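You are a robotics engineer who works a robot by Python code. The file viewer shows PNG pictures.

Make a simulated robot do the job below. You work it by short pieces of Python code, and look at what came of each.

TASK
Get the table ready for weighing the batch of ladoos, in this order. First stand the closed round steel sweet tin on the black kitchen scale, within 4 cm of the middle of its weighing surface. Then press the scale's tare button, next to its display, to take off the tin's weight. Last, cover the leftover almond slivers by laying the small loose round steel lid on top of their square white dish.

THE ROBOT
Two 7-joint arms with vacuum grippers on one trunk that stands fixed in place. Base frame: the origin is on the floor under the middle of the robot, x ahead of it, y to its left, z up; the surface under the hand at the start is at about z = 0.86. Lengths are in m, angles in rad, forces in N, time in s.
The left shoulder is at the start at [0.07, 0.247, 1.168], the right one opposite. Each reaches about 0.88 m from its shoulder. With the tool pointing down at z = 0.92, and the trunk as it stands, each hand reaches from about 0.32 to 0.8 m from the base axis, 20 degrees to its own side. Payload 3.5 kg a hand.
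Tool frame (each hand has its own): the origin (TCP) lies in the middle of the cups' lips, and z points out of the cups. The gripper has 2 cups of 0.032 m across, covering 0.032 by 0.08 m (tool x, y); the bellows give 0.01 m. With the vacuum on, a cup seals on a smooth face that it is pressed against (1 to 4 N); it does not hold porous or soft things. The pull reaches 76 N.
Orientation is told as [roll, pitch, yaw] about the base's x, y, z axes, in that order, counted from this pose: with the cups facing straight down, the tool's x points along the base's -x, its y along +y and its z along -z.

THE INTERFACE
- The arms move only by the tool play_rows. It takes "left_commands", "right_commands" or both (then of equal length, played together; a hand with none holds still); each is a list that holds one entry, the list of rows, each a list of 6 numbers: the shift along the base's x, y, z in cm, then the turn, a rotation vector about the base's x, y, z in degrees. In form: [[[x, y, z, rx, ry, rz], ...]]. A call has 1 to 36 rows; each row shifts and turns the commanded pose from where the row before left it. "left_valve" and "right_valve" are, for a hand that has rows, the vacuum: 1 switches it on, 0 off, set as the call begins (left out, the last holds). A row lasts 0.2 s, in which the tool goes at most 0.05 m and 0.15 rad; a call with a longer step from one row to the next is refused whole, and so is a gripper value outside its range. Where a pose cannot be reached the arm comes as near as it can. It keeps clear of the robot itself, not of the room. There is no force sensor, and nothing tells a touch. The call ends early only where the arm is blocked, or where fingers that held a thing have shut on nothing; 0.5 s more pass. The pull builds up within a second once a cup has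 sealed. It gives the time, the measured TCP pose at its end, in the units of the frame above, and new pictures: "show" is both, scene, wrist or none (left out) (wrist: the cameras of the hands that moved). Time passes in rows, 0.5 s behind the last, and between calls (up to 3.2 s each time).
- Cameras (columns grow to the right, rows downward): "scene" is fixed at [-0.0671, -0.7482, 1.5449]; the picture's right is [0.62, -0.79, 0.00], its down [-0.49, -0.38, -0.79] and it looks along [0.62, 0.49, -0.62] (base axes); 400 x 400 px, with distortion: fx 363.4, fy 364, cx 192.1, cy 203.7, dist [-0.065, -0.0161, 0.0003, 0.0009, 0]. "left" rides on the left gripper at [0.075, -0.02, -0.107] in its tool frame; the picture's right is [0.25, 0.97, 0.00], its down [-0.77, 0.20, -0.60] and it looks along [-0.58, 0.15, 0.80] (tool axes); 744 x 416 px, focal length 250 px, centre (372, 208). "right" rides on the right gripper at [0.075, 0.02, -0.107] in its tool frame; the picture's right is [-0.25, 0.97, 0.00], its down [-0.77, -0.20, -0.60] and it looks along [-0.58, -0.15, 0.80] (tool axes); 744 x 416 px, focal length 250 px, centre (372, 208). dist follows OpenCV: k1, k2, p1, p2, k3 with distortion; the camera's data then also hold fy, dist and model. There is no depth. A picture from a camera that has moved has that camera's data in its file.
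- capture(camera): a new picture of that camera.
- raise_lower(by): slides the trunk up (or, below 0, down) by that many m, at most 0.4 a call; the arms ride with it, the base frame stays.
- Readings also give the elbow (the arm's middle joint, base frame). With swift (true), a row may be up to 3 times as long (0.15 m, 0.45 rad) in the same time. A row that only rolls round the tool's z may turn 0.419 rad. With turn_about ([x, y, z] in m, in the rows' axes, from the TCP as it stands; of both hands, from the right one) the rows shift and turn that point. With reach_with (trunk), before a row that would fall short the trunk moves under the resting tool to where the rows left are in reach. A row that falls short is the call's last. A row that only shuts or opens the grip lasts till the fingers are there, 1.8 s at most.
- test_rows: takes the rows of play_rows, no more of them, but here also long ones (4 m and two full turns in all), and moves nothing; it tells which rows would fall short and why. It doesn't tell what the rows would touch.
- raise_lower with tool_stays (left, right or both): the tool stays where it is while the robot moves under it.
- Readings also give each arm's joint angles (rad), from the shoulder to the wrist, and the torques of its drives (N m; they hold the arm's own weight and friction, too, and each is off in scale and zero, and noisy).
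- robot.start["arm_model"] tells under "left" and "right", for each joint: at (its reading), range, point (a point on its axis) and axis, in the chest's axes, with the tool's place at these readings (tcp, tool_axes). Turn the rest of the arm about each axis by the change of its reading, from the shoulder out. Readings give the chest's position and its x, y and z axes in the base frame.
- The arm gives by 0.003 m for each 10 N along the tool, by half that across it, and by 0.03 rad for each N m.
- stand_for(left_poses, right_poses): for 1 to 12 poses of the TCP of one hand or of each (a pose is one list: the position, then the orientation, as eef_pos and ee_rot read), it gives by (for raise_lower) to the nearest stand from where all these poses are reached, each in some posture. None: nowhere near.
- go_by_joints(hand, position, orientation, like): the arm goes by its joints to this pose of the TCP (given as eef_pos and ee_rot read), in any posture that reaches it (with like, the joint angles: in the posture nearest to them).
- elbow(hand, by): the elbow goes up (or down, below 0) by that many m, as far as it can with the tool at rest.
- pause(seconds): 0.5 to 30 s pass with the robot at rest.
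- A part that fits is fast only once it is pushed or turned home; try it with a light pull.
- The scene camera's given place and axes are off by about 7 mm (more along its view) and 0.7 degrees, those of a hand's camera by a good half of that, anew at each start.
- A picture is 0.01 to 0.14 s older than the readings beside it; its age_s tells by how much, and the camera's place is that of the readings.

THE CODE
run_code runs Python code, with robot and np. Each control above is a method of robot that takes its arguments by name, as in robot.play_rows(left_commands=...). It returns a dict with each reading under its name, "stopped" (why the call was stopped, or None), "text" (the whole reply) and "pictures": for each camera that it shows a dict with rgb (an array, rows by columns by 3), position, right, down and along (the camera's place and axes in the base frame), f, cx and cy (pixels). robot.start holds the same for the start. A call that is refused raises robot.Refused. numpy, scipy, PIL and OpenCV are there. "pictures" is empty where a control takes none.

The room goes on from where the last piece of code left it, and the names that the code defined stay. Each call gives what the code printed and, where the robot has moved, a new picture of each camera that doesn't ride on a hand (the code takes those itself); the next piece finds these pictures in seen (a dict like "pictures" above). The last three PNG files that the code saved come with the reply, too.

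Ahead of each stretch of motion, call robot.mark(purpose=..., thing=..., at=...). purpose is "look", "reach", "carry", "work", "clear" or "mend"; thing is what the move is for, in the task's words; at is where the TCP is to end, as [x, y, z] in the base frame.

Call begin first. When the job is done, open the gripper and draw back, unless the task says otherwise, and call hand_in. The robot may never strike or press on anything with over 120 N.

Request:
begin()

```text
The code runs in /workdir/runs/start0.
time: 0.0
left_eef_pos: [0.5344, -0.016, 1.1337]
left_ee_rot: [0.001, 0.003, 0.0]
left_joint angles: [2.538, -0.18, 0.684, 1.431, 0.531, -1.07, 0.19]
left_joint torques: [11.9, 8.2, 0.9, -7.28, 0.15, 0.04, 0.07]
left_elbow: [0.2875, 0.1643, 1.4401]
right_eef_pos: [0.4337, -0.4628, 1.1749]
right_ee_rot: [0.001, 0.001, 0.0]
right_joint angles: [2.515, -0.154, -1.21, 1.754, -1.192, -0.88, -0.028]
right_joint torques: [14.52, -3.43, -4.72, -5.57, -0.03, 0.02, -0.02]
right_elbow: [0.2894, -0.22, 1.4539]
trunk travel left (down, up): [-0.664, 0.176]
chest position: [-0.0008, 0.0003, 1.1675]
chest axes: [[1.0, 0.0002, -0.0001], [-0.0002, 1.0, 0.0001], [0.0001, -0.0001, 1.0]]
at 0 s; pictures: scene
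```

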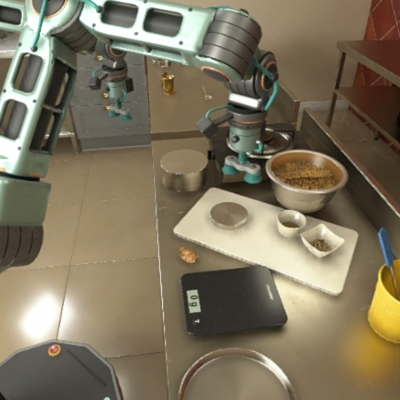

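```python
from PIL import Image
import cv2
print(robot.start.keys())
print(robot.start['text'])
P={}
for c in ['scene','left','right']:
    r=robot.capture(camera=c)
    p=r['pictures'][c]; P[c]=p
    print(c,{k:v for k,v in p.items() if k!='rgb'})
    im=Image.fromarray(p['rgb'])
    s=3 if c=='scene' else 2
    im.resize((im.width*s,im.height*s),Image.LANCZOS).save(f'{c}0.png')
print(robot.start['arm_model'])
```

```text
dict_keys(['stopped', 'text', 'time', 'left_eef_pos', 'left_ee_rot', 'left_joint angles', 'left_joint torques', 'left_elbow', 'right_eef_pos', 'right_ee_rot', 'right_joint angles', 'right_joint torques', 'right_elbow', 'trunk travel left (down, up)', 'chest position', 'chest axes', 'pictures', 'arm_model'])
time: 0.0
left_eef_pos: [0.5344, -0.016, 1.1337]
left_ee_rot: [0.001, 0.003, 0.0]
left_joint angles: [2.538, -0.18, 0.684, 1.431, 0.531, -1.07, 0.19]
left_joint torques: [11.9, 8.2, 0.9, -7.28, 0.15, 0.04, 0.07]
left_elbow: [0.2875, 0.1643, 1.4401]
right_eef_pos: [0.4337, -0.4628, 1.1749]
right_ee_rot: [0.001, 0.001, 0.0]
right_joint angles: [2.515, -0.154, -1.21, 1.754, -1.192, -0.88, -0.028]
right_joint torques: [14.52, -3.43, -4.72, -5.57, -0.03, 0.02, -0.02]
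right_elbow: [0.2894, -0.22, 1.4539]
trunk travel left (down, up): [-0.664, 0.176]
chest position: [-0.0008, 0.0003, 1.1675]
chest axes: [[1.0, 0.0002, -0.0001], [-0.0002, 1.0, 0.0001], [0.0001, -0.0001, 1.0]]
scene {'position': array([-0.0671, -0.7482,  1.5449]), 'right': array([ 0.6175, -0.7866,  0.    ]), 'down': array([-0.4864, -0.3818, -0.7859]), 'along': array([ 0.6182,  0.4853, -0.6184]), 'f': 363.4, 'cx': 192.1, 'cy': 203.7, 'fy': 364.0, 'dist': array([-0.065 , -0.0161,  0.0003,  0.0009,  0.    ]), 'model': 'radial', 'age_s': 0.126}
left {'position': array([ 0.4598, -0.0355,  1.2412]), 'right': array([-0.2538,  0.9673,  0.    ]), 'down': array([0.7716, 0.2024, 0.6031]), 'along': array([ 0.5834,  0.153 , -0.7977]), 'f': 250.0, 'cx': 372.0, 'cy': 208.0, 'age_s': 0.107}
right {'position': array([ 0.3591, -0.4431,  1.2823]), 'right': array([ 2.513e-01,  9.679e-01, -1.000e-04]), 'down': array([ 0.772 , -0.2004,  0.6033]), 'along': array([ 0.5839, -0.1517, -0.7975]), 'f': 250.0, 'cx': 372.0, 'cy': 208.0, 'age_s': 0.102}
{'left': {'at': [2.53823, -0.17907, 0.68347, 1.43047, 0.53128, -1.07024, 0.18972], 'range': [[-1.15192, 2.96706], [-0.40143, 2.56563], [-2.56563, 2.56563], [0.03491, 2.51327], [-1.46608, 1.46608], [-2.00713, 2.00713], [-3.00197, 3.00197]], 'point': [[0.0698, 0.1743, 0.0001], [0.0698, 0.2469, 0.0001], [0.1297, 0.2278, 0.0869], [0.2871, 0.164, 0.273], [0.4675, -0.0027, 0.1943], [0.5344, -0.0156, 0.157], [0.5344, -0.0156, 0.102]], 'axis': [[0.0, -1.0, 0.0001], [-0.8235, 0.0001, 0.5673], [-0.5582, 0.1779, -0.8104], [0.5983, 0.763, -0.2446], [0.4723, -0.0892, 0.8769], [-0.1879, -0.9822, 0.0013], [0.001, 0.0011, 1.0]], 'slides': [False, False, False, False, False, False, False], 'tcp': [0.5342, -0.0158, -0.033], 'tool_axes': [[-1.0, -0.0006, 0.001], [-0.0006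, 1.0, -0.0011], [-0.001, -0.0011, -1.0]]}, 'right': {'at': [2.51554, -0.15324, -1.20934, 1.75353, -1.19206, -0.88034, -0.02827], 'range': [[-1.15192, 2.96706], [-0.40143, 2.56563], [-2.56563, 2.56563], [0.03491, 2.51327], [-1.46608, 1.46608], [-2.00713, 2.00713], [-3.00197, 3.00197]], 'point': [[0.0698, -0.1741, 0.0001], [0.0698, -0.2466, 0.0001], [0.1319, -0.2302, 0.0859], [0.2882, -0.2207, 0.2834], [0.3742, -0.4612, 0.2471], [0.4341, -0.4628, 0.1976], [0.4341, -0.4629, 0.1426]], 'axis': [[0.0, -1.0, 0.0001], [0.8104, -0.0001, -0.5858], [0.579, 0.1527, 0.8009], [0.7264, 0.3495, -0.5917], [-0.6366, 0.0178, -0.771], [-0.0281, -0.9996, 0.0001], [0.0, -0.0001, -1.0]], 'slides': [False, False, False, False, False, False, False], 'tcp': [0.4341, -0.4629, 0.0076], 'tool_axes': [[-1.0, -0.0002, 0.0], [-0.0002, 1.0, -0.0001], [0.0, -0.0001, -1.0]]}}
at 0 s; pictures: scene0.png, left0.png, right0.png
```

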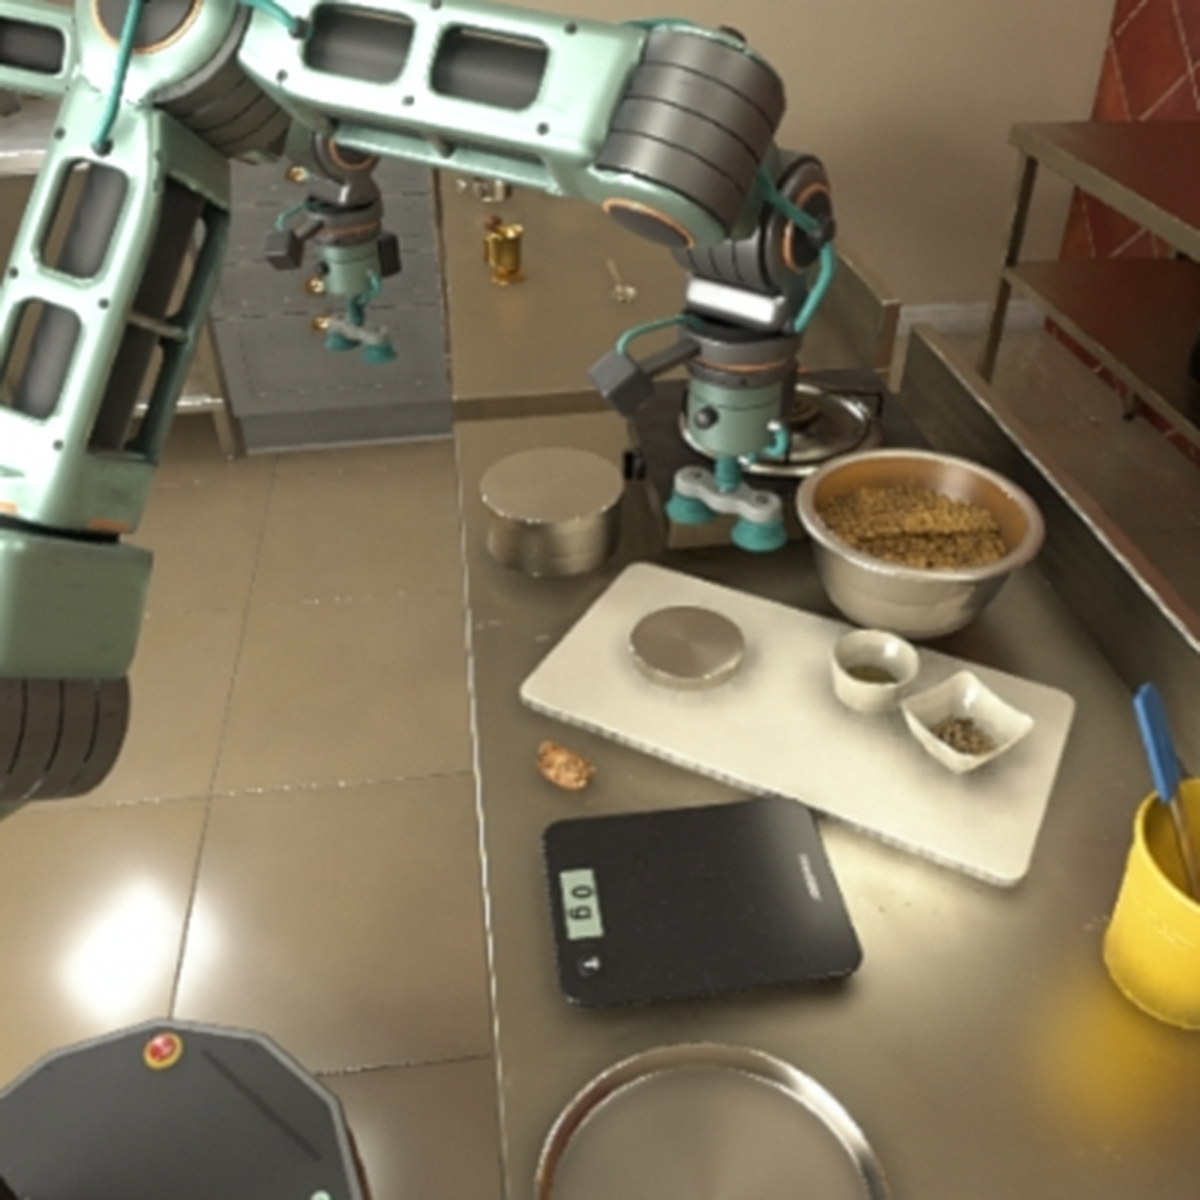

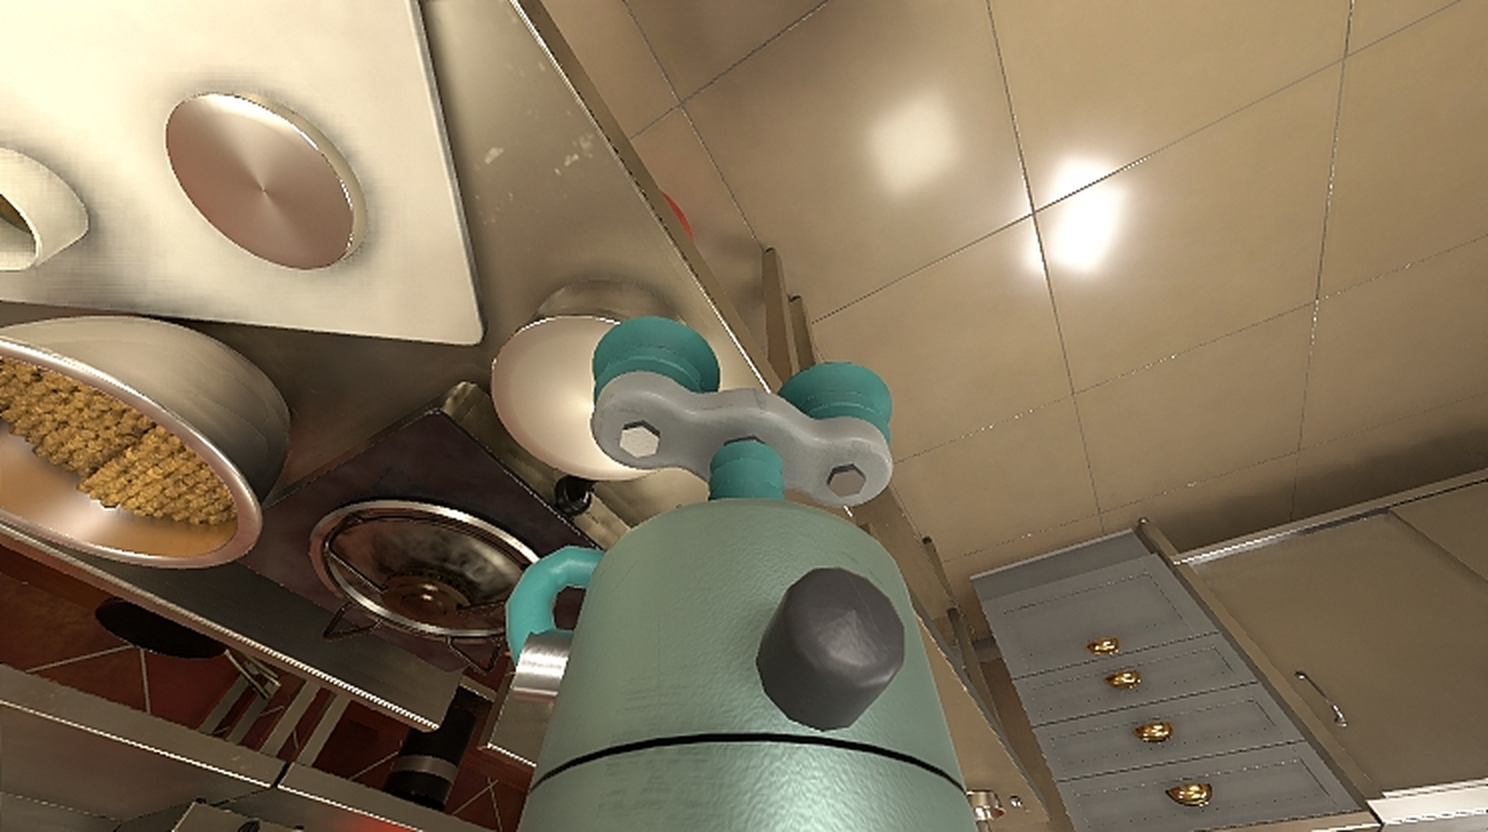

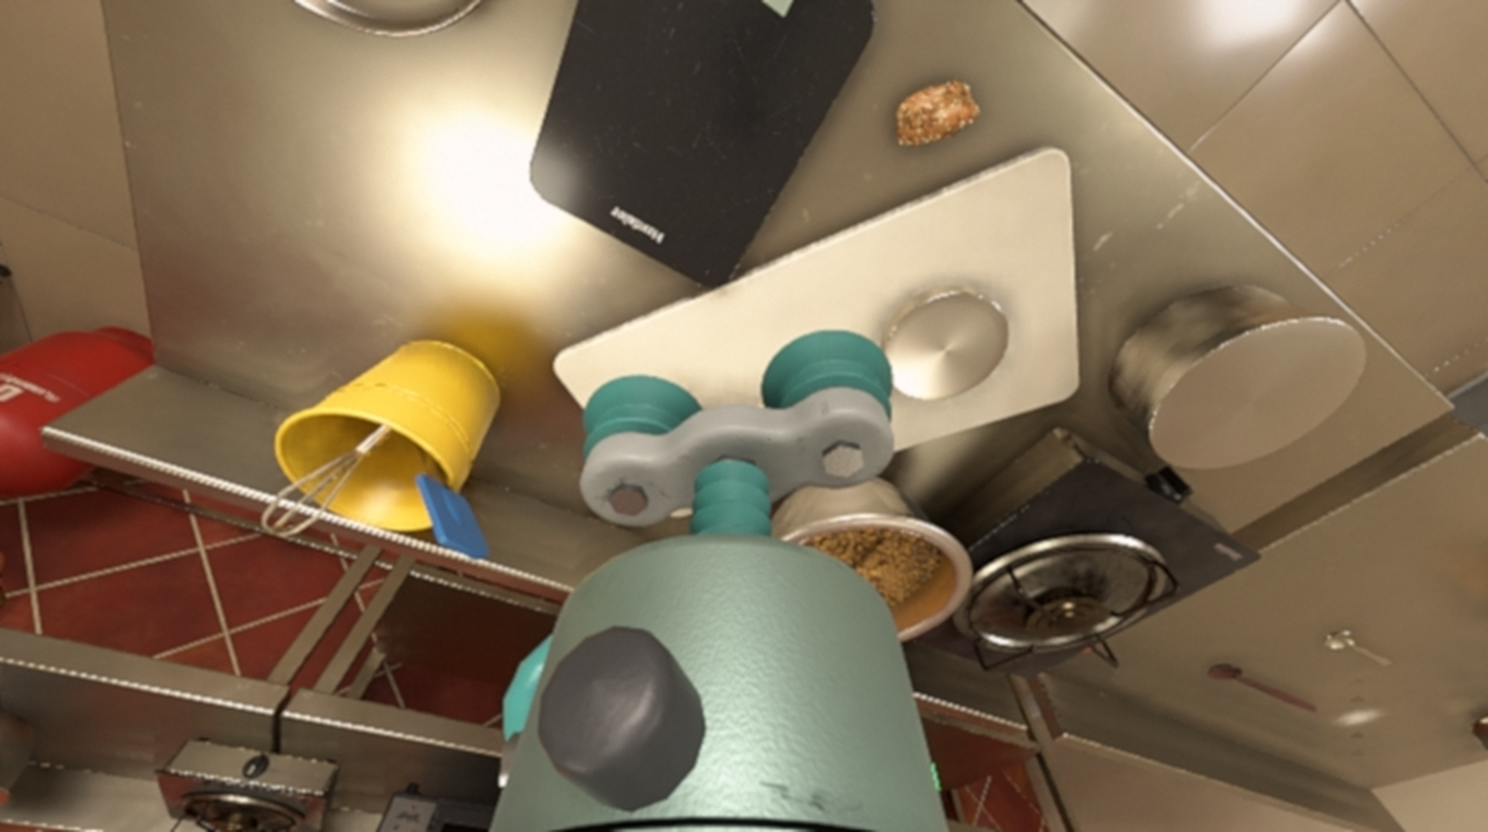

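```python
from PIL import ImageDraw
def ray(p,u,v):
    fx=p['f']; fy=p.get('fy',fx)
    if 'dist' in p:
        K=np.array([[fx,0,p['cx']],[0,fy,p['cy']],[0,0,1]])
        x,y=cv2.undistortPoints(np.array([[[u,v]]],float),K,np.array(p['dist']))[0,0]
    else:
        x=(u-p['cx'])/fx; y=(v-p['cy'])/fy
    d=p['along']+x*p['right']+y*p['down']
    return np.array(p['position']),d/np.linalg.norm(d)
def atz(p,u,v,z):
    o,d=ray(p,u,v); return o+d*(z-o[2])/d[2]
def proj(p,X):
    X=np.atleast_2d(X)-p['position']
    z=X@p['along']; x=X@p['right']/z; y=X@p['down']/z
    if 'dist' in p:
        k1,k2,p1,p2,k3=p['dist']; r2=x*x+y*y
        k=1+k1*r2+k2*r2*r2+k3*r2**3
        x,y=x*k+2*p1*x*y+p2*(r2+2*x*x), y*k+p1*(r2+2*y*y)+2*p2*x*y
    return np.stack([p['cx']+p['f']*x,p['cy']+p.get('fy',p['f'])*y],1)
def tri(obs):
    A=np.zeros((3,3));b=np.zeros(3)
    for p,u,v in obs:
        o,d=ray(p,u,v);M=np.eye(3)-np.outer(d,d);A+=M;b+=M@o
    X=np.linalg.solve(A,b)
    return X,[np.round(proj(p,X)[0]-[u,v],1) for p,u,v in obs]
def crop(p,box,s,name,curves=(),grid=10):
    x0,y0,x1,y1=box
    im=Image.fromarray(p['rgb']).crop(box).resize(((x1-x0)*s,(y1-y0)*s),Image.BICUBIC)
    d=ImageDraw.Draw(im)
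    if grid:
        for x in range(-(-x0//grid)*grid,x1,grid):
            X=(x-x0+.5)*s; d.line([X,0,X,8],fill=(0,255,255)); d.text((X+2,8),str(x),fill=(0,255,255))
        for y in range(-(-y0//grid)*grid,y1,grid):
            Y=(y-y0+.5)*s; d.line([0,Y,8,Y],fill=(0,255,255)); d.text((10,Y-5),str(y),fill=(0,255,255))
    for c in curves:
        q=(proj(p,c)-[x0,y0]+.5)*s
        for a in q: d.ellipse([a[0]-1.5,a[1]-1.5,a[0]+1.5,a[1]+1.5],fill=(255,0,0))
    im.save(name)
S,L,R=P['scene'],P['left'],P['right']
def s3(u,v): return (S,u/3-.5,v/3-.5)
def l2(u,v): return (L,u/2-.5,v/2-.5)
def r2(u,v): return (R,u/2-.5,v/2-.5)
print('lid',tri([s3(686,641),l2(264,189),r2(946,348)]))
print('lid LR',tri([l2(264,189),r2(946,348)]))
print('tin',tri([s3(552,484),r2(1255,400)]))
print('board corner',tri([s3(636,562),l2(483,342),r2(1077,397)]))
print('board corner2',tri([s3(522,693),r2(1066,152)]))
print('logo',tri([s3(808,876),r2(637,225)]))
crop(S,(145,135,225,205),14,'a.png')
crop(S,(170,255,300,345),9,'b.png')
crop(S,(265,200,355,270),13,'c.png')
```

```text
lid (array([ 0.62291742, -0.32882522,  0.88058544]), [array([-2.5, -0.3]), array([-0. ,  2.3]), array([-3.7,  0.8])])
lid LR (array([ 0.61818394, -0.32388787,  0.88617266]), [array([-0.2,  0.7]), array([-0. , -0.5])])
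tin (array([ 0.66598401, -0.1324384 ,  0.96783476]), [array([-1.8, -2.4]), array([-8.3, -1.3])])
board corner (array([ 0.72008098, -0.19981445,  0.86455118]), [array([-2.5, -1. ]), array([-0.7,  2.6]), array([-5.1, -0.9])])
board corner2 (array([ 0.48788107, -0.23602449,  0.86230145]), [array([-3. , -1.3]), array([-6.8,  3.5])])
logo (array([ 0.4545351 , -0.55876515,  0.87224992]), [array([-1.4,  0.5]), array([-0.9,  2. ])])
at 0 s; pictures: a.png, b.png, c.png
```

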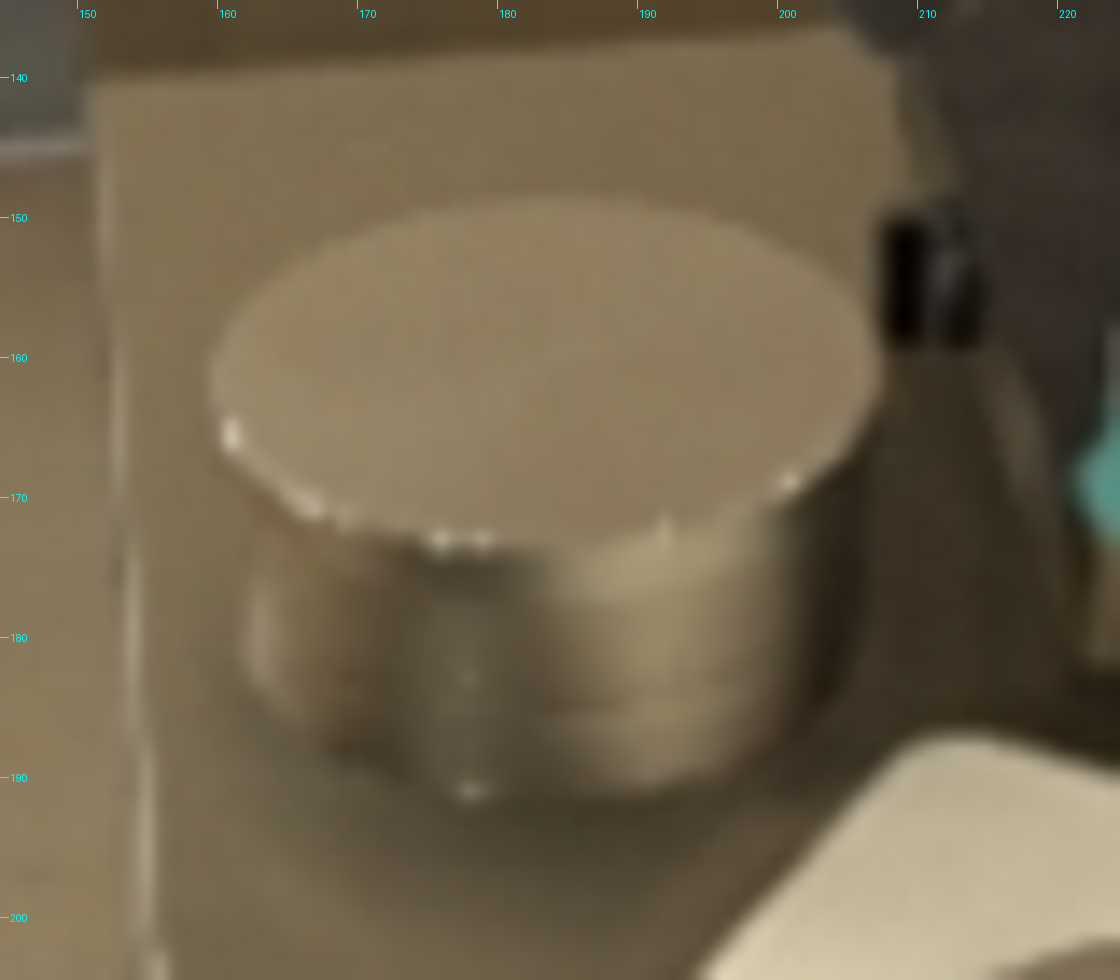

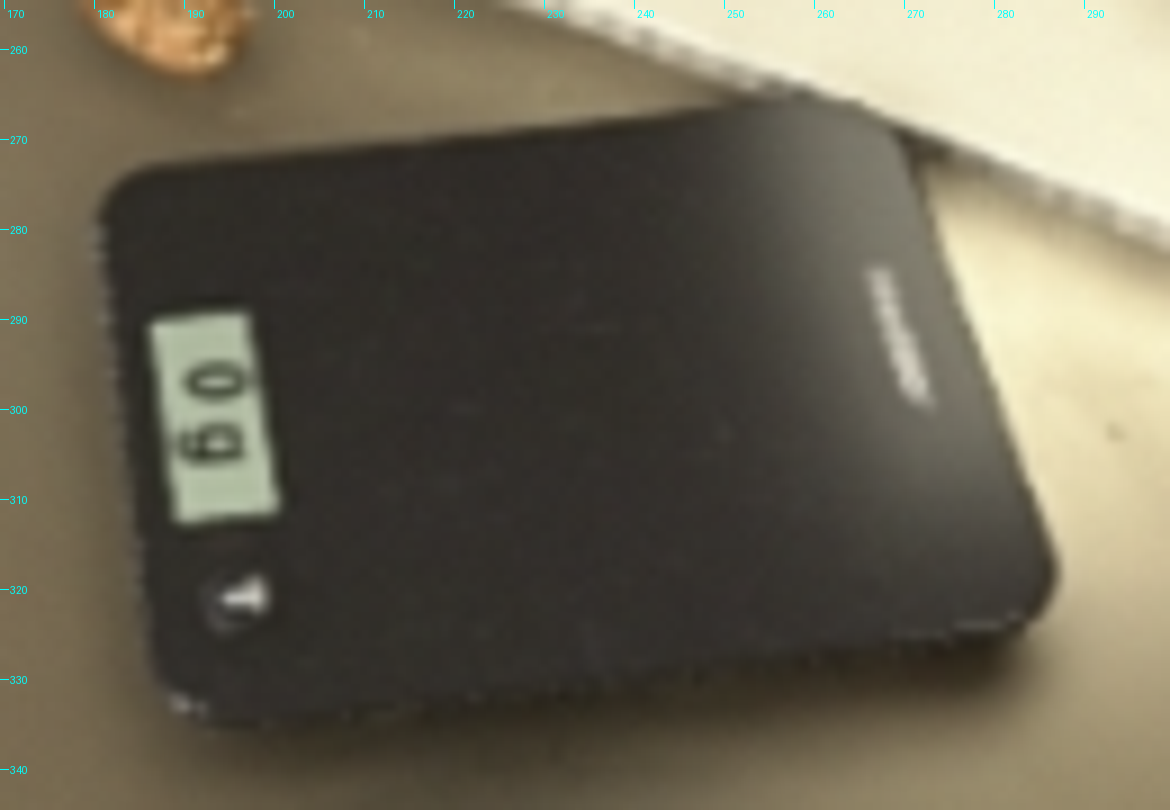

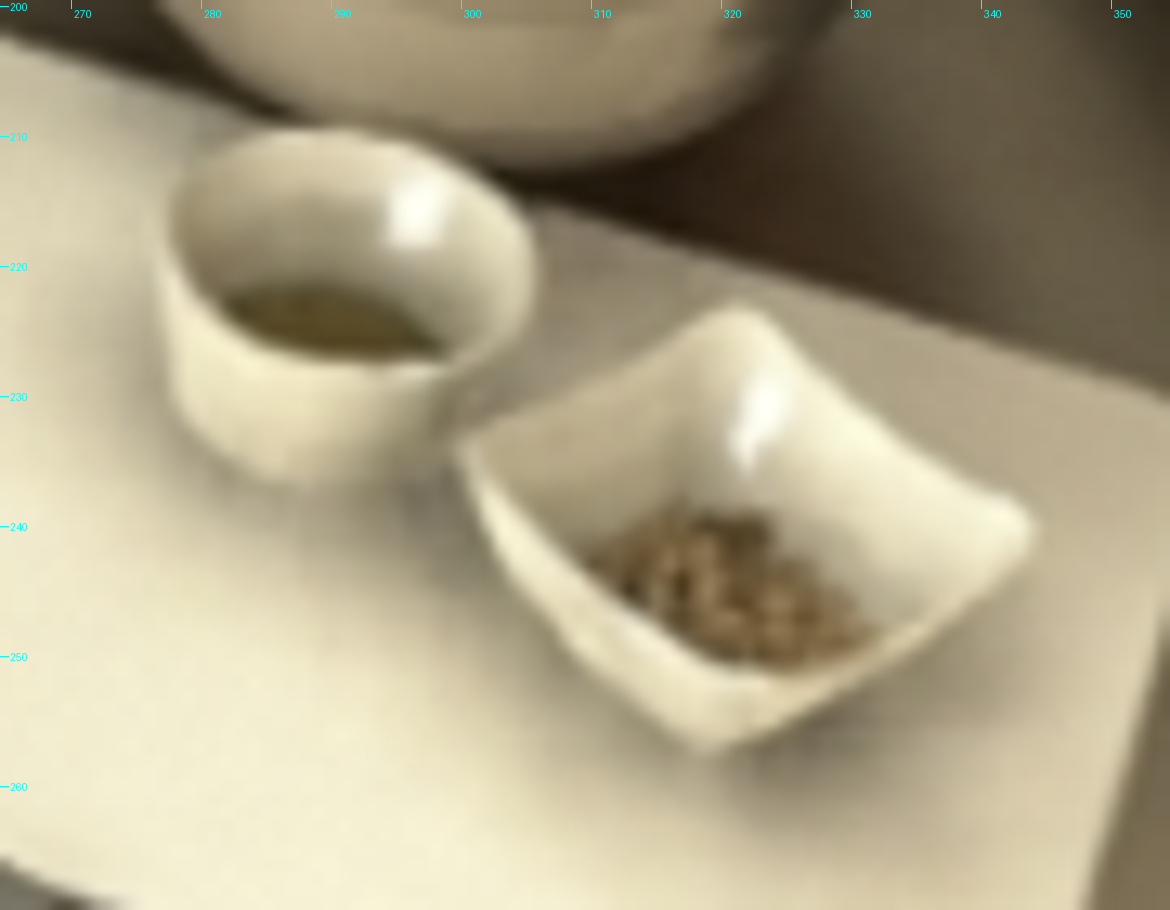

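```python
from scipy.spatial.transform import Rotation as Rot
R0=np.diag([-1.,1,-1])
def toolR(rpy): return Rot.from_euler('xyz',rpy).as_matrix()@R0
def circ(c,r,n=60,Rm=np.eye(3)):
    t=np.linspace(0,2*np.pi,n,endpoint=False)
    return np.array(c)+(np.stack([r*np.cos(t),r*np.sin(t),0*t],1))@Rm.T
st=robot.start
def cups(st,h):
    Rm=toolR(st[h+'_ee_rot']);t=np.array(st[h+'_eef_pos'])
    return [circ(t+Rm@[0,s*.024,0],.016,40,Rm) for s in(-1,1)]
crop(L,(230,125,460,260),6,'a.png',cups(st,'left'))
crop(R,(270,130,530,270),5,'b.png',cups(st,'right'))
crop(R,(540,125,740,265),6,'c.png')
print(st['left_eef_pos'],st['left_ee_rot'])
```

```text
[0.5344, -0.016, 1.1337] [0.001, 0.003, 0.0]
at 0 s; pictures: a.png, b.png, c.png
```

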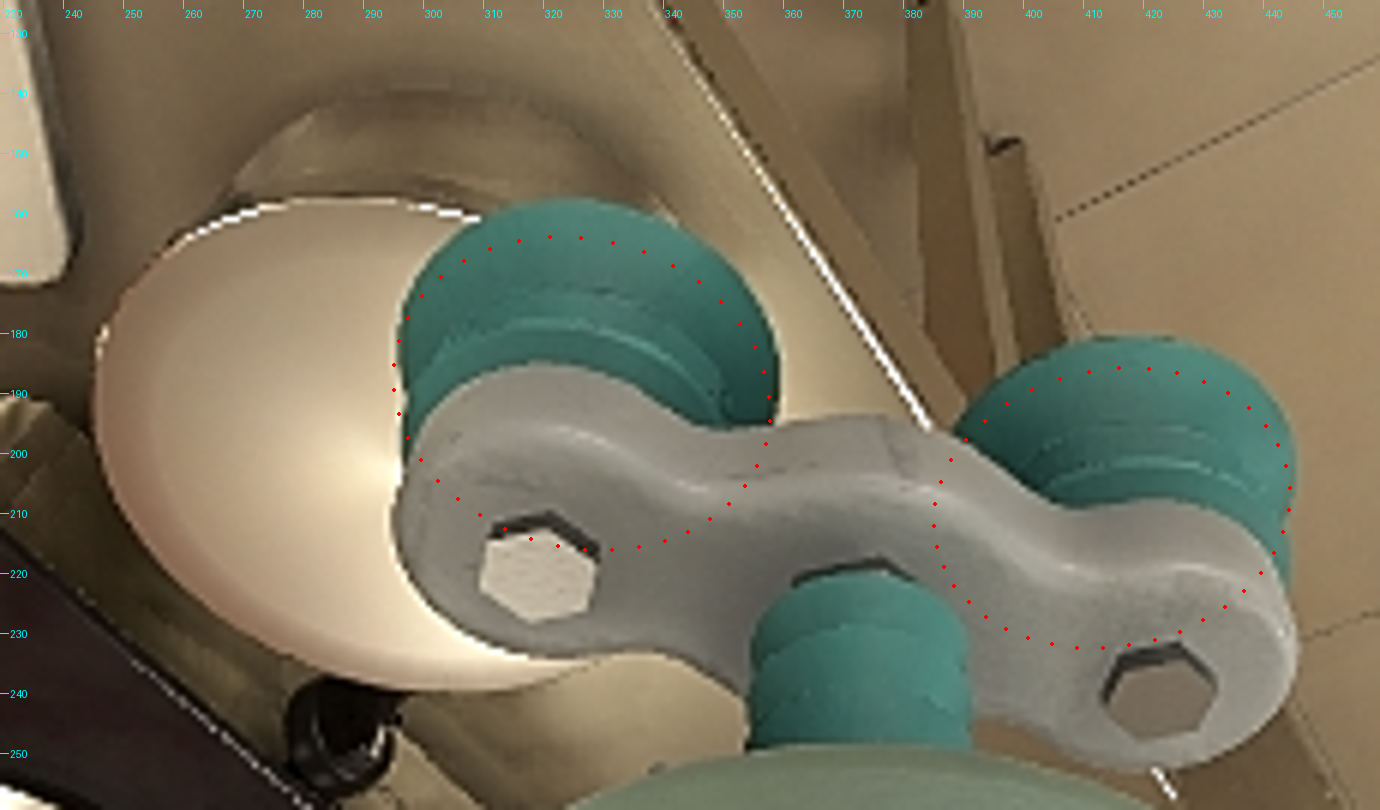

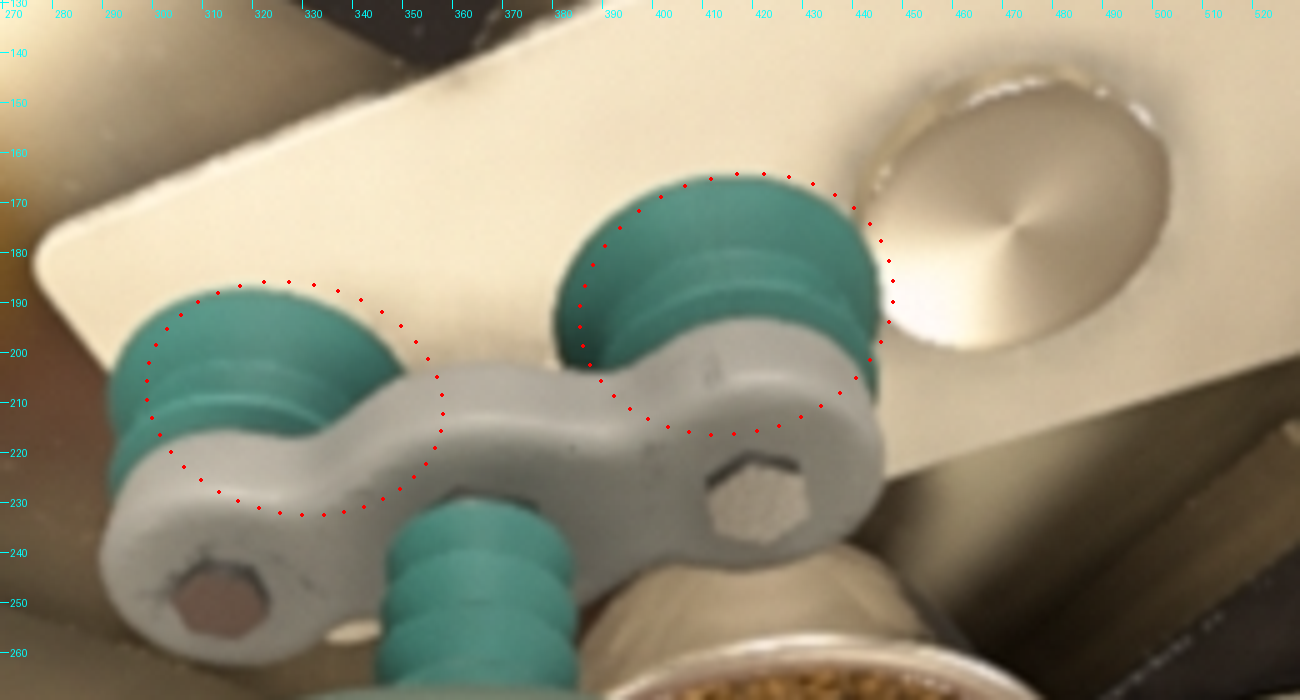

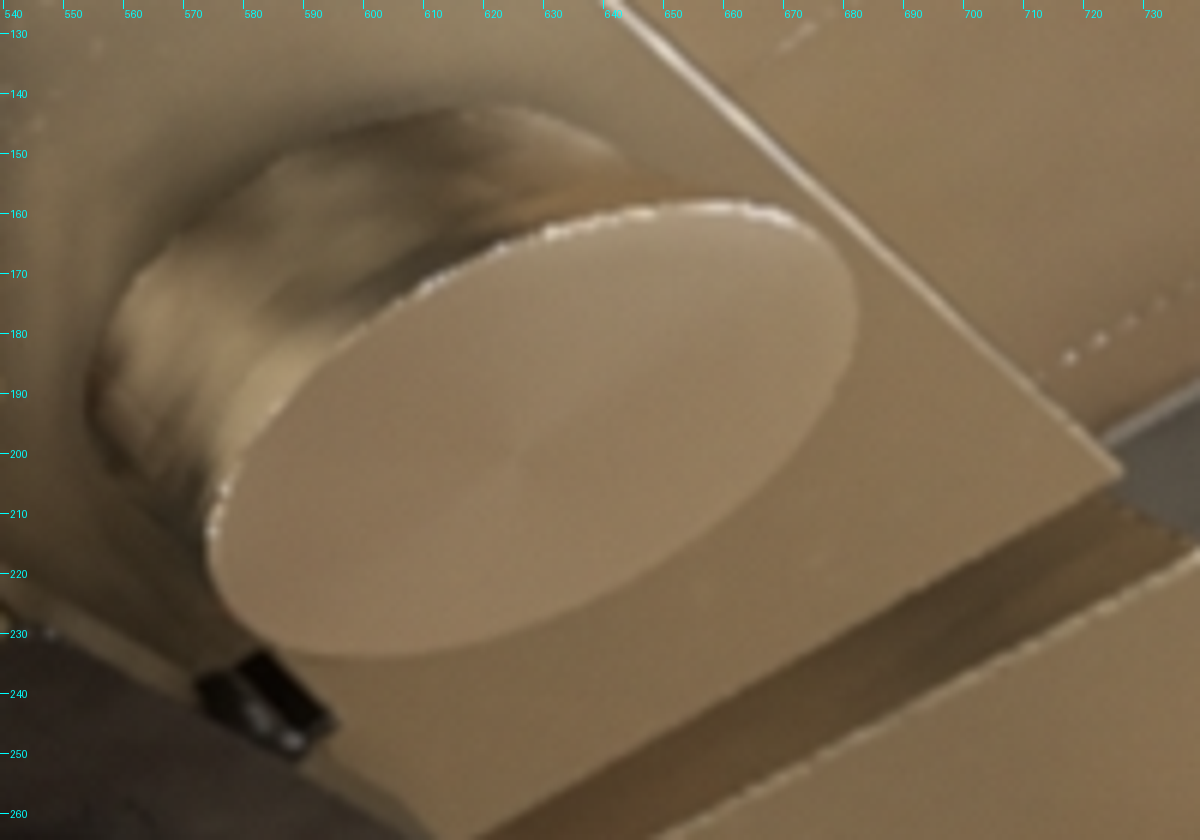

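```python
crop(S,(85,65,155,135),14,'a.png',cups(st,'left'))
crop(S,(195,115,285,235),10,'b.png',cups(st,'right'))
crop(L,(0,0,280,200),5,'c.png')
```

```text
at 0 s; pictures: a.png, b.png, c.png
```

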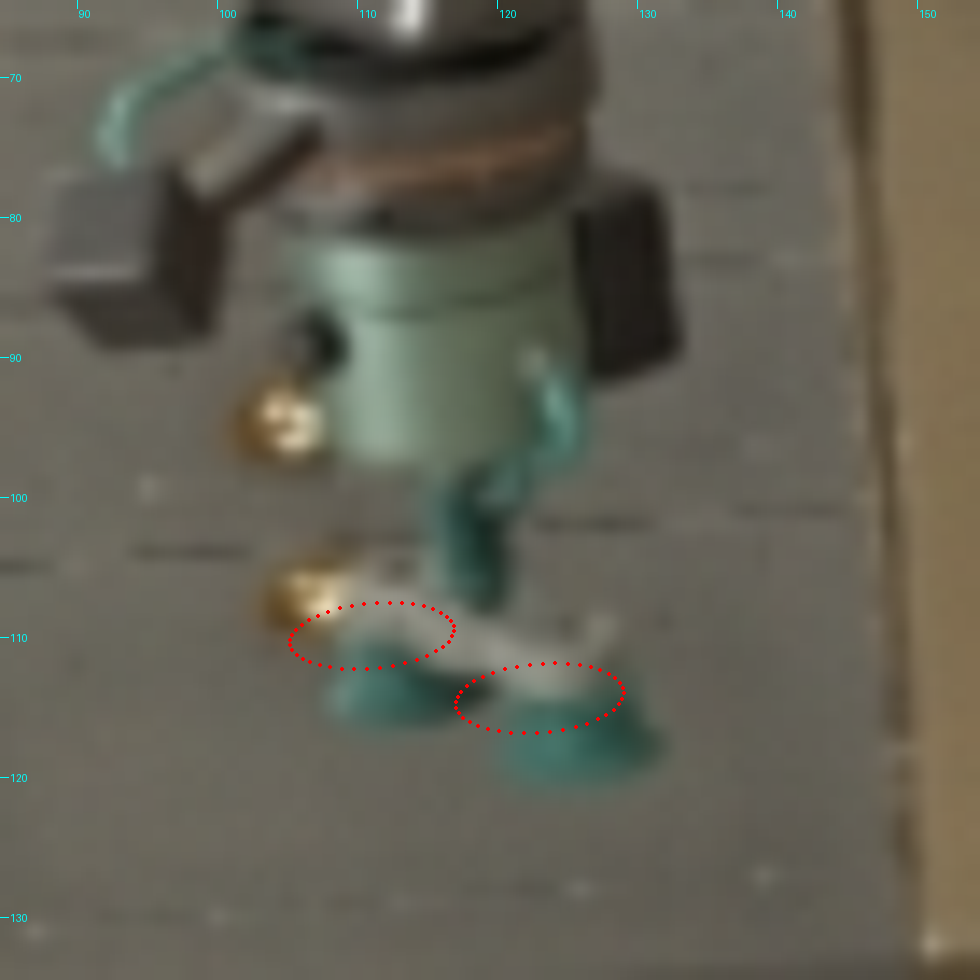

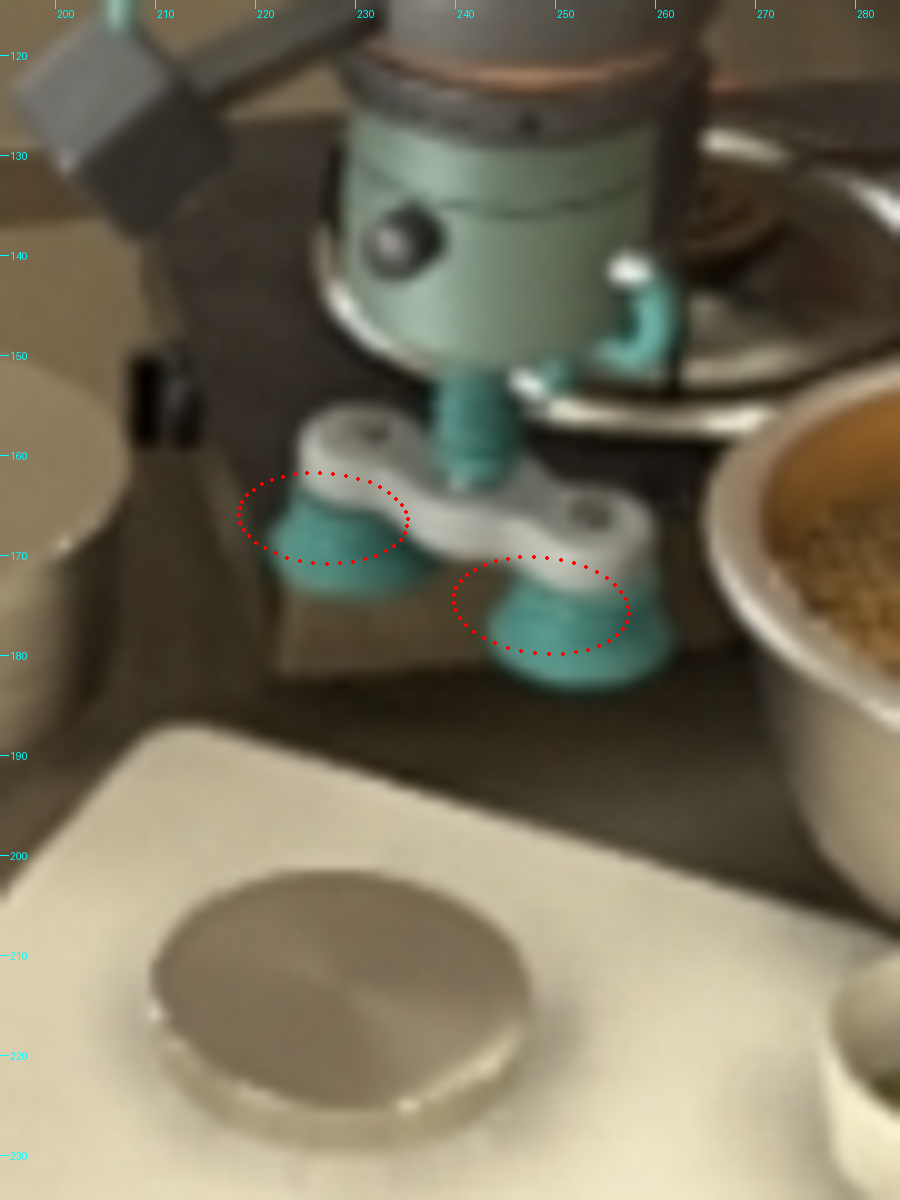

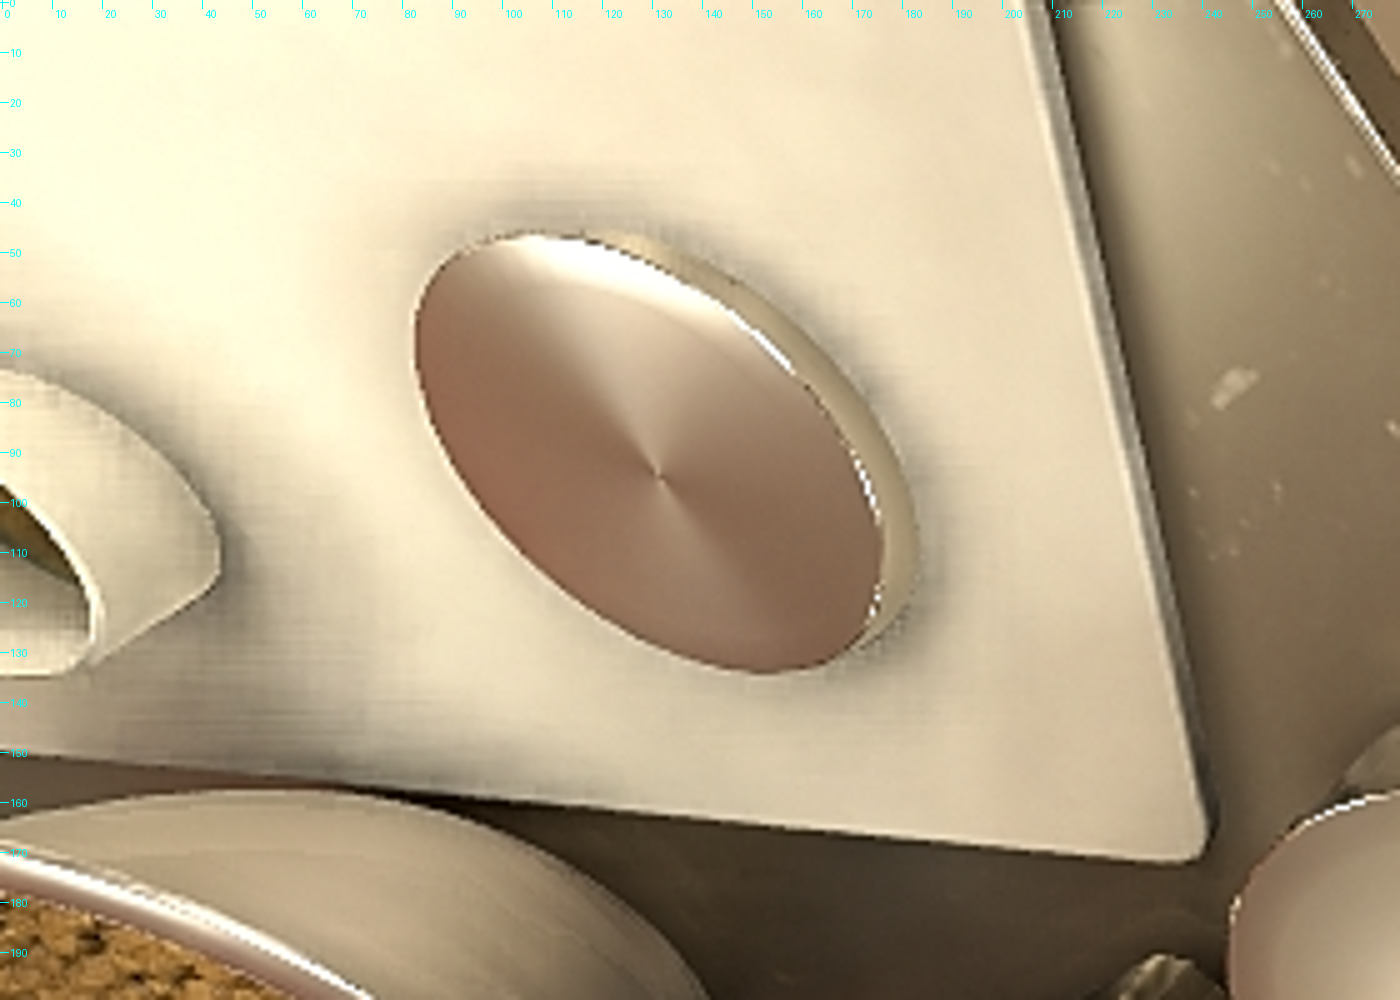

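```python
from scipy.optimize import least_squares
def cv_(pts,x0,y0,s): return np.array(pts,float)/s+[x0,y0]-.5
V={'S0':dict(p=S,cam='scene',st=st),'L0':dict(p=L,cam='left',st=st),'R0':dict(p=R,cam='right',st=st)}
def corr(p,e):
    B=np.stack([p['right'],p['down'],p['along']],1)
    U,_,Wt=np.linalg.svd(B);B=U@Wt
    q=dict(p);q['position']=p['position']+B@e[:3]
    B2=B@Rot.from_rotvec(e[3:]).as_matrix()
    q['right'],q['down'],q['along']=B2.T
    if 'dist' not in p: q['cx']=p['cx']-.5;q['cy']=p['cy']-.5
    return q
par={'scene':np.zeros(6),'left':np.zeros(6),'right':np.zeros(6),
 'tin':np.array([.69,-.11,.94,.075]),'lid':np.array([.62,-.325,.885,.05]),'bolt':np.array([.028]),'cup':np.array([.016,0.])}
prior={'scene':(np.zeros(6),np.array([.005,.005,.009,.008,.008,.008])),'left':(np.zeros(6),np.array([.003]*3+[.005]*3)),'right':(np.zeros(6),np.array([.003]*3+[.005]*3)),
 'cup':(np.array([.016,0]),np.array([.0003,.0007]))}
def curve_res(q,C,pts,closed=True):
    a=proj(q,C); b=np.roll(a,-1,0)
    if not closed: a=a[:-1];b=b[:-1]
    d=b-a; w=pts[:,None]-a[None]
    t=np.clip((w*d).sum(2)/(d*d).sum(1),0,1)
    e=w-t[...,None]*d; k=np.argmin((e*e).sum(2),1); i=np.arange(len(pts))
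    return (d[k,0]*w[i,k,1]-d[k,1]*w[i,k,0])/np.linalg.norm(d[k],axis=1)
OBS=[]  # (view, kind, fn(par), pts, sigma, name)
def toolpt(s,h,v): return np.array(s[h+'_eef_pos'])+toolR(s[h+'_ee_rot'])@np.array(v)
def cupf(s,h,sg): return lambda x: circ(toolpt(s,h,[0,sg*.024,-x['cup'][1]]),x['cup'][0],72,toolR(s[h+'_ee_rot']))
def cf(n): return lambda x: circ(x[n][:3],x[n][3],120)
def add(v,kind,fn,pts,sig=.5,name=''): OBS.append((v,kind,fn,np.atleast_2d(pts),sig,name))
add('L0','c',cupf(st,'left',-1),cv_([(398,320),(410,282),(440,243),(480,217),(525,202),(575,198),(625,203),(675,222),(720,252),(755,295),(776,345),(779,400)],230,125,6),name='cup')
add('L0','c',cupf(st,'left',1),cv_([(960,425),(990,392),(1030,363),(1080,343),(1135,335),(1190,342),(1240,367),(1275,405),(1294,450)],230,125,6),name='cup')
add('R0','c',cupf(st,'right',-1),cv_([(108,385),(120,345),(150,315),(195,295),(245,288),(300,296),(350,318),(385,347),(402,370)],270,130,5),name='cup')
add('R0','c',cupf(st,'right',1),cv_([(560,360),(554,320),(565,275),(595,230),(640,197),(690,179),(740,175),(790,183),(835,207),(865,243),(879,285)],270,130,5),name='cup')
add('S0','c',cupf(st,'left',1),cv_([(328,695),(345,720),(390,729),(440,722),(490,692)],85,65,14),name='cup')
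add('S0','c',cupf(st,'left',-1),cv_([(498,755),(520,780),(570,787),(625,775),(663,745)],85,65,14),name='cup')
add('S0','c',cupf(st,'right',1),cv_([(270,550),(290,583),(350,598),(410,587),(437,558)],195,115,10),name='cup')
add('S0','c',cupf(st,'right',-1),cv_([(490,635),(515,672),(580,689),(645,676),(672,637)],195,115,10),name='cup')
def boltf(s,h): return lambda x: np.array([toolpt(s,h,[0,sg*.024,-x['bolt'][0]]) for sg in(-1,1)])
add('L0','p',boltf(st,'left'),cv_([(538,575),(1160,697)],230,125,6),name='bolt')
add('R0','p',boltf(st,'right'),cv_([(218,604),(757,502)],270,130,5),name='bolt')
add('S0','p',boltf(st,'right'),cv_([(591,512),(373,430)],195,115,10),name='bolt')
add('L0','c',cf('tin'),cv_([(478,218),(420,206),(340,198),(260,209),(190,236),(135,282),(102,340),(95,400),(110,480),(160,565),(240,635),(330,675),(450,690),(540,682),(590,665)],230,125,6),name='tin')
add('R0','c',cf('tin'),cv_([(210,535),(225,485),(275,405),(350,335),(430,285),(550,232),(650,210),(720,205),(790,218),(840,258),(858,315),(840,385),(780,470),(700,540),(600,600),(480,645),(380,657),(290,648),(230,605)],540,125,6),name='tin')
add('S0','c',cf('tin'),cv_([(210,380),(230,435),(310,505),(440,540),(560,548),(665,535),(790,482),(860,425),(882,360),(850,295),(770,240),(670,207),(560,197),(440,210),(330,250),(250,310)],145,135,14),name='tin')
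add('L0','c',cf('lid'),cv_([(415,340),(430,280),(480,245),(545,234),(620,250),(730,312),(795,372),(860,465),(882,545),(872,615),(830,660),(765,673),(690,660),(600,618),(520,555),(450,460),(422,395)],0,0,5),name='lid')
add('R0','c',cf('lid'),cv_([(1040,84),(985,95),(920,135),(882,180),(890,315),(960,348),(1040,335),(1110,295),(1160,230),(1170,180),(1145,115),(1100,92)],270,130,5),name='lid')
add('S0','c',cf('lid'),cv_([(150,980),(180,920),(250,880),(330,870),(420,885),(495,930),(530,995),(495,1065),(408,1105),(330,1108),(250,1090),(172,1040)],195,115,10),name='lid')
add('L0','p',lambda x:x['lid'][:3],cv_([(660,477)],0,0,5),name='lidc')
add('R0','p',lambda x:x['lid'][:3],cv_([(1015,228)],270,130,5),name='lidc')
def Q(v,x=None):
    x=x or par
    return corr(V[v]['p'],x[V[v]['cam']])
def solve(verbose=True):
    keys=list(par); sz=np.cumsum([0]+[len(par[k]) for k in keys])
    un=lambda z:{k:z[sz[i]:sz[i+1]] for i,k in enumerate(keys)}
    def parts(x):
        qs={v:Q(v,x) for v in V}; out=[]
        for v,kind,fn,pts,sig,name in OBS:
            if kind=='p': r=(proj(qs[v],fn(x))-pts).ravel()
            else: r=curve_res(qs[v],fn(x),pts,kind=='c')
            out.append(r/sig)
        return out
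    def f(z):
        x=un(z)
        return np.concatenate(parts(x)+[(x[k]-m)/s for k,(m,s) in prior.items()])
    r=least_squares(f,np.concatenate([par[k] for k in keys]),x_scale=.003,loss='soft_l1',f_scale=2)
    par.update(un(r.x)); sd=un(np.sqrt(np.diag(np.linalg.pinv(r.jac.T@r.jac))))
    if verbose:
        for k in keys: print(k,np.round(par[k],4),'+-',np.round(sd[k],4))
        print([(o[0],o[5],round(float(np.sqrt(np.mean(e**2))*o[4]),2)) for o,e in zip(OBS,parts(par))])
np.set_printoptions(suppress=True,linewidth=160)
solve()
q=Q('S0')
for n,pts,z in [('scale',cv_([(90,168),(885,88),(1080,622),(165,735),(238,597)],170,255,9),.88),('dish',cv_([(460,445),(740,303),(1037,522),(715,690)],265,200,13),.915)]:
    X=np.array([atz(q,*a,z) for a in pts]);print(n,X.round(3),X[:4].mean(0))
def T(*o): return tri([(Q(v),u,w) for v,u,w in o])
print('logo',T(('S0',269.3,292),('R0',318,112)))
print('table corner',T(('S0',150.8,140.5),('R0',726.5,202.7)))
print('board',T(('S0',211.5,186.8),('L0',241,170.5),('R0',538,198)))
```

```text
scene [-0.0007 -0.0062 -0.0011  0.0015 -0.0098  0.0117] +- [0.0021 0.0016 0.0029 0.0023 0.0025 0.0025]
left [-0.0014  0.0027  0.      0.0016  0.0051 -0.0066] +- [0.0004 0.0004 0.0005 0.0029 0.0033 0.0016]
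right [ 0.0031 -0.0014  0.004  -0.0015 -0.005   0.0037] +- [0.0003 0.     0.0005 0.0021 0.002  0.0016]
tin [ 0.712  -0.0868  0.9309  0.078 ] +- [0.0013 0.0009 0.0017 0.0003]
lid [ 0.6236 -0.3243  0.8855  0.054 ] +- [0.0012 0.0008 0.0018 0.0002]
bolt [0.0267] +- [0.0004]
cup [0.0162 0.    ] +- [0.0001 0.0004]
[('L0', 'cup', 0.28), ('L0', 'cup', 0.33), ('R0', 'cup', 0.17), ('R0', 'cup', 0.17), ('S0', 'cup', 0.21), ('S0', 'cup', 0.14), ('S0', 'cup', 0.41), ('S0', 'cup', 0.33), ('L0', 'bolt', 0.42), ('R0', 'bolt', 0.16), ('S0', 'bolt', 0.39), ('L0', 'tin', 0.32), ('R0', 'tin', 0.35), ('S0', 'tin', 0.24), ('L0', 'lid', 0.28), ('R0', 'lid', 0.4), ('S0', 'lid', 0.15), ('L0', 'lidc', 0.3), ('R0', 'lidc', 0.39)]
scale [[ 0.369 -0.353  0.88 ]
 [ 0.523 -0.508  0.88 ]
 [ 0.402 -0.627  0.88 ]
 [ 0.249 -0.475  0.88 ]
 [ 0.288 -0.465  0.88 ]] [ 0.38590901 -0.4906095   0.88      ]
dish [[ 0.634 -0.535  0.915]
 [ 0.708 -0.562  0.915]
 [ 0.682 -0.634  0.915]
 [ 0.601 -0.602  0.915]] [ 0.65627056 -0.58332961  0.915     ]
logo (array([ 0.45235568, -0.55168108,  0.87758879]), [array([ 0.1, -0.1]), array([ 0.1, -0.2])])
table corner (array([0.85153676, 0.19970394, 0.85245701]), [array([-0., -0.]), array([-0.1, -0. ])])
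board (array([ 0.71883247, -0.19570236,  0.8694526 ]), [array([-0.1, -0.2]), array([-0.4,  1.3]), array([-0.6, -1.3])])
at 0 s; pictures: none, as the robot has not moved
```

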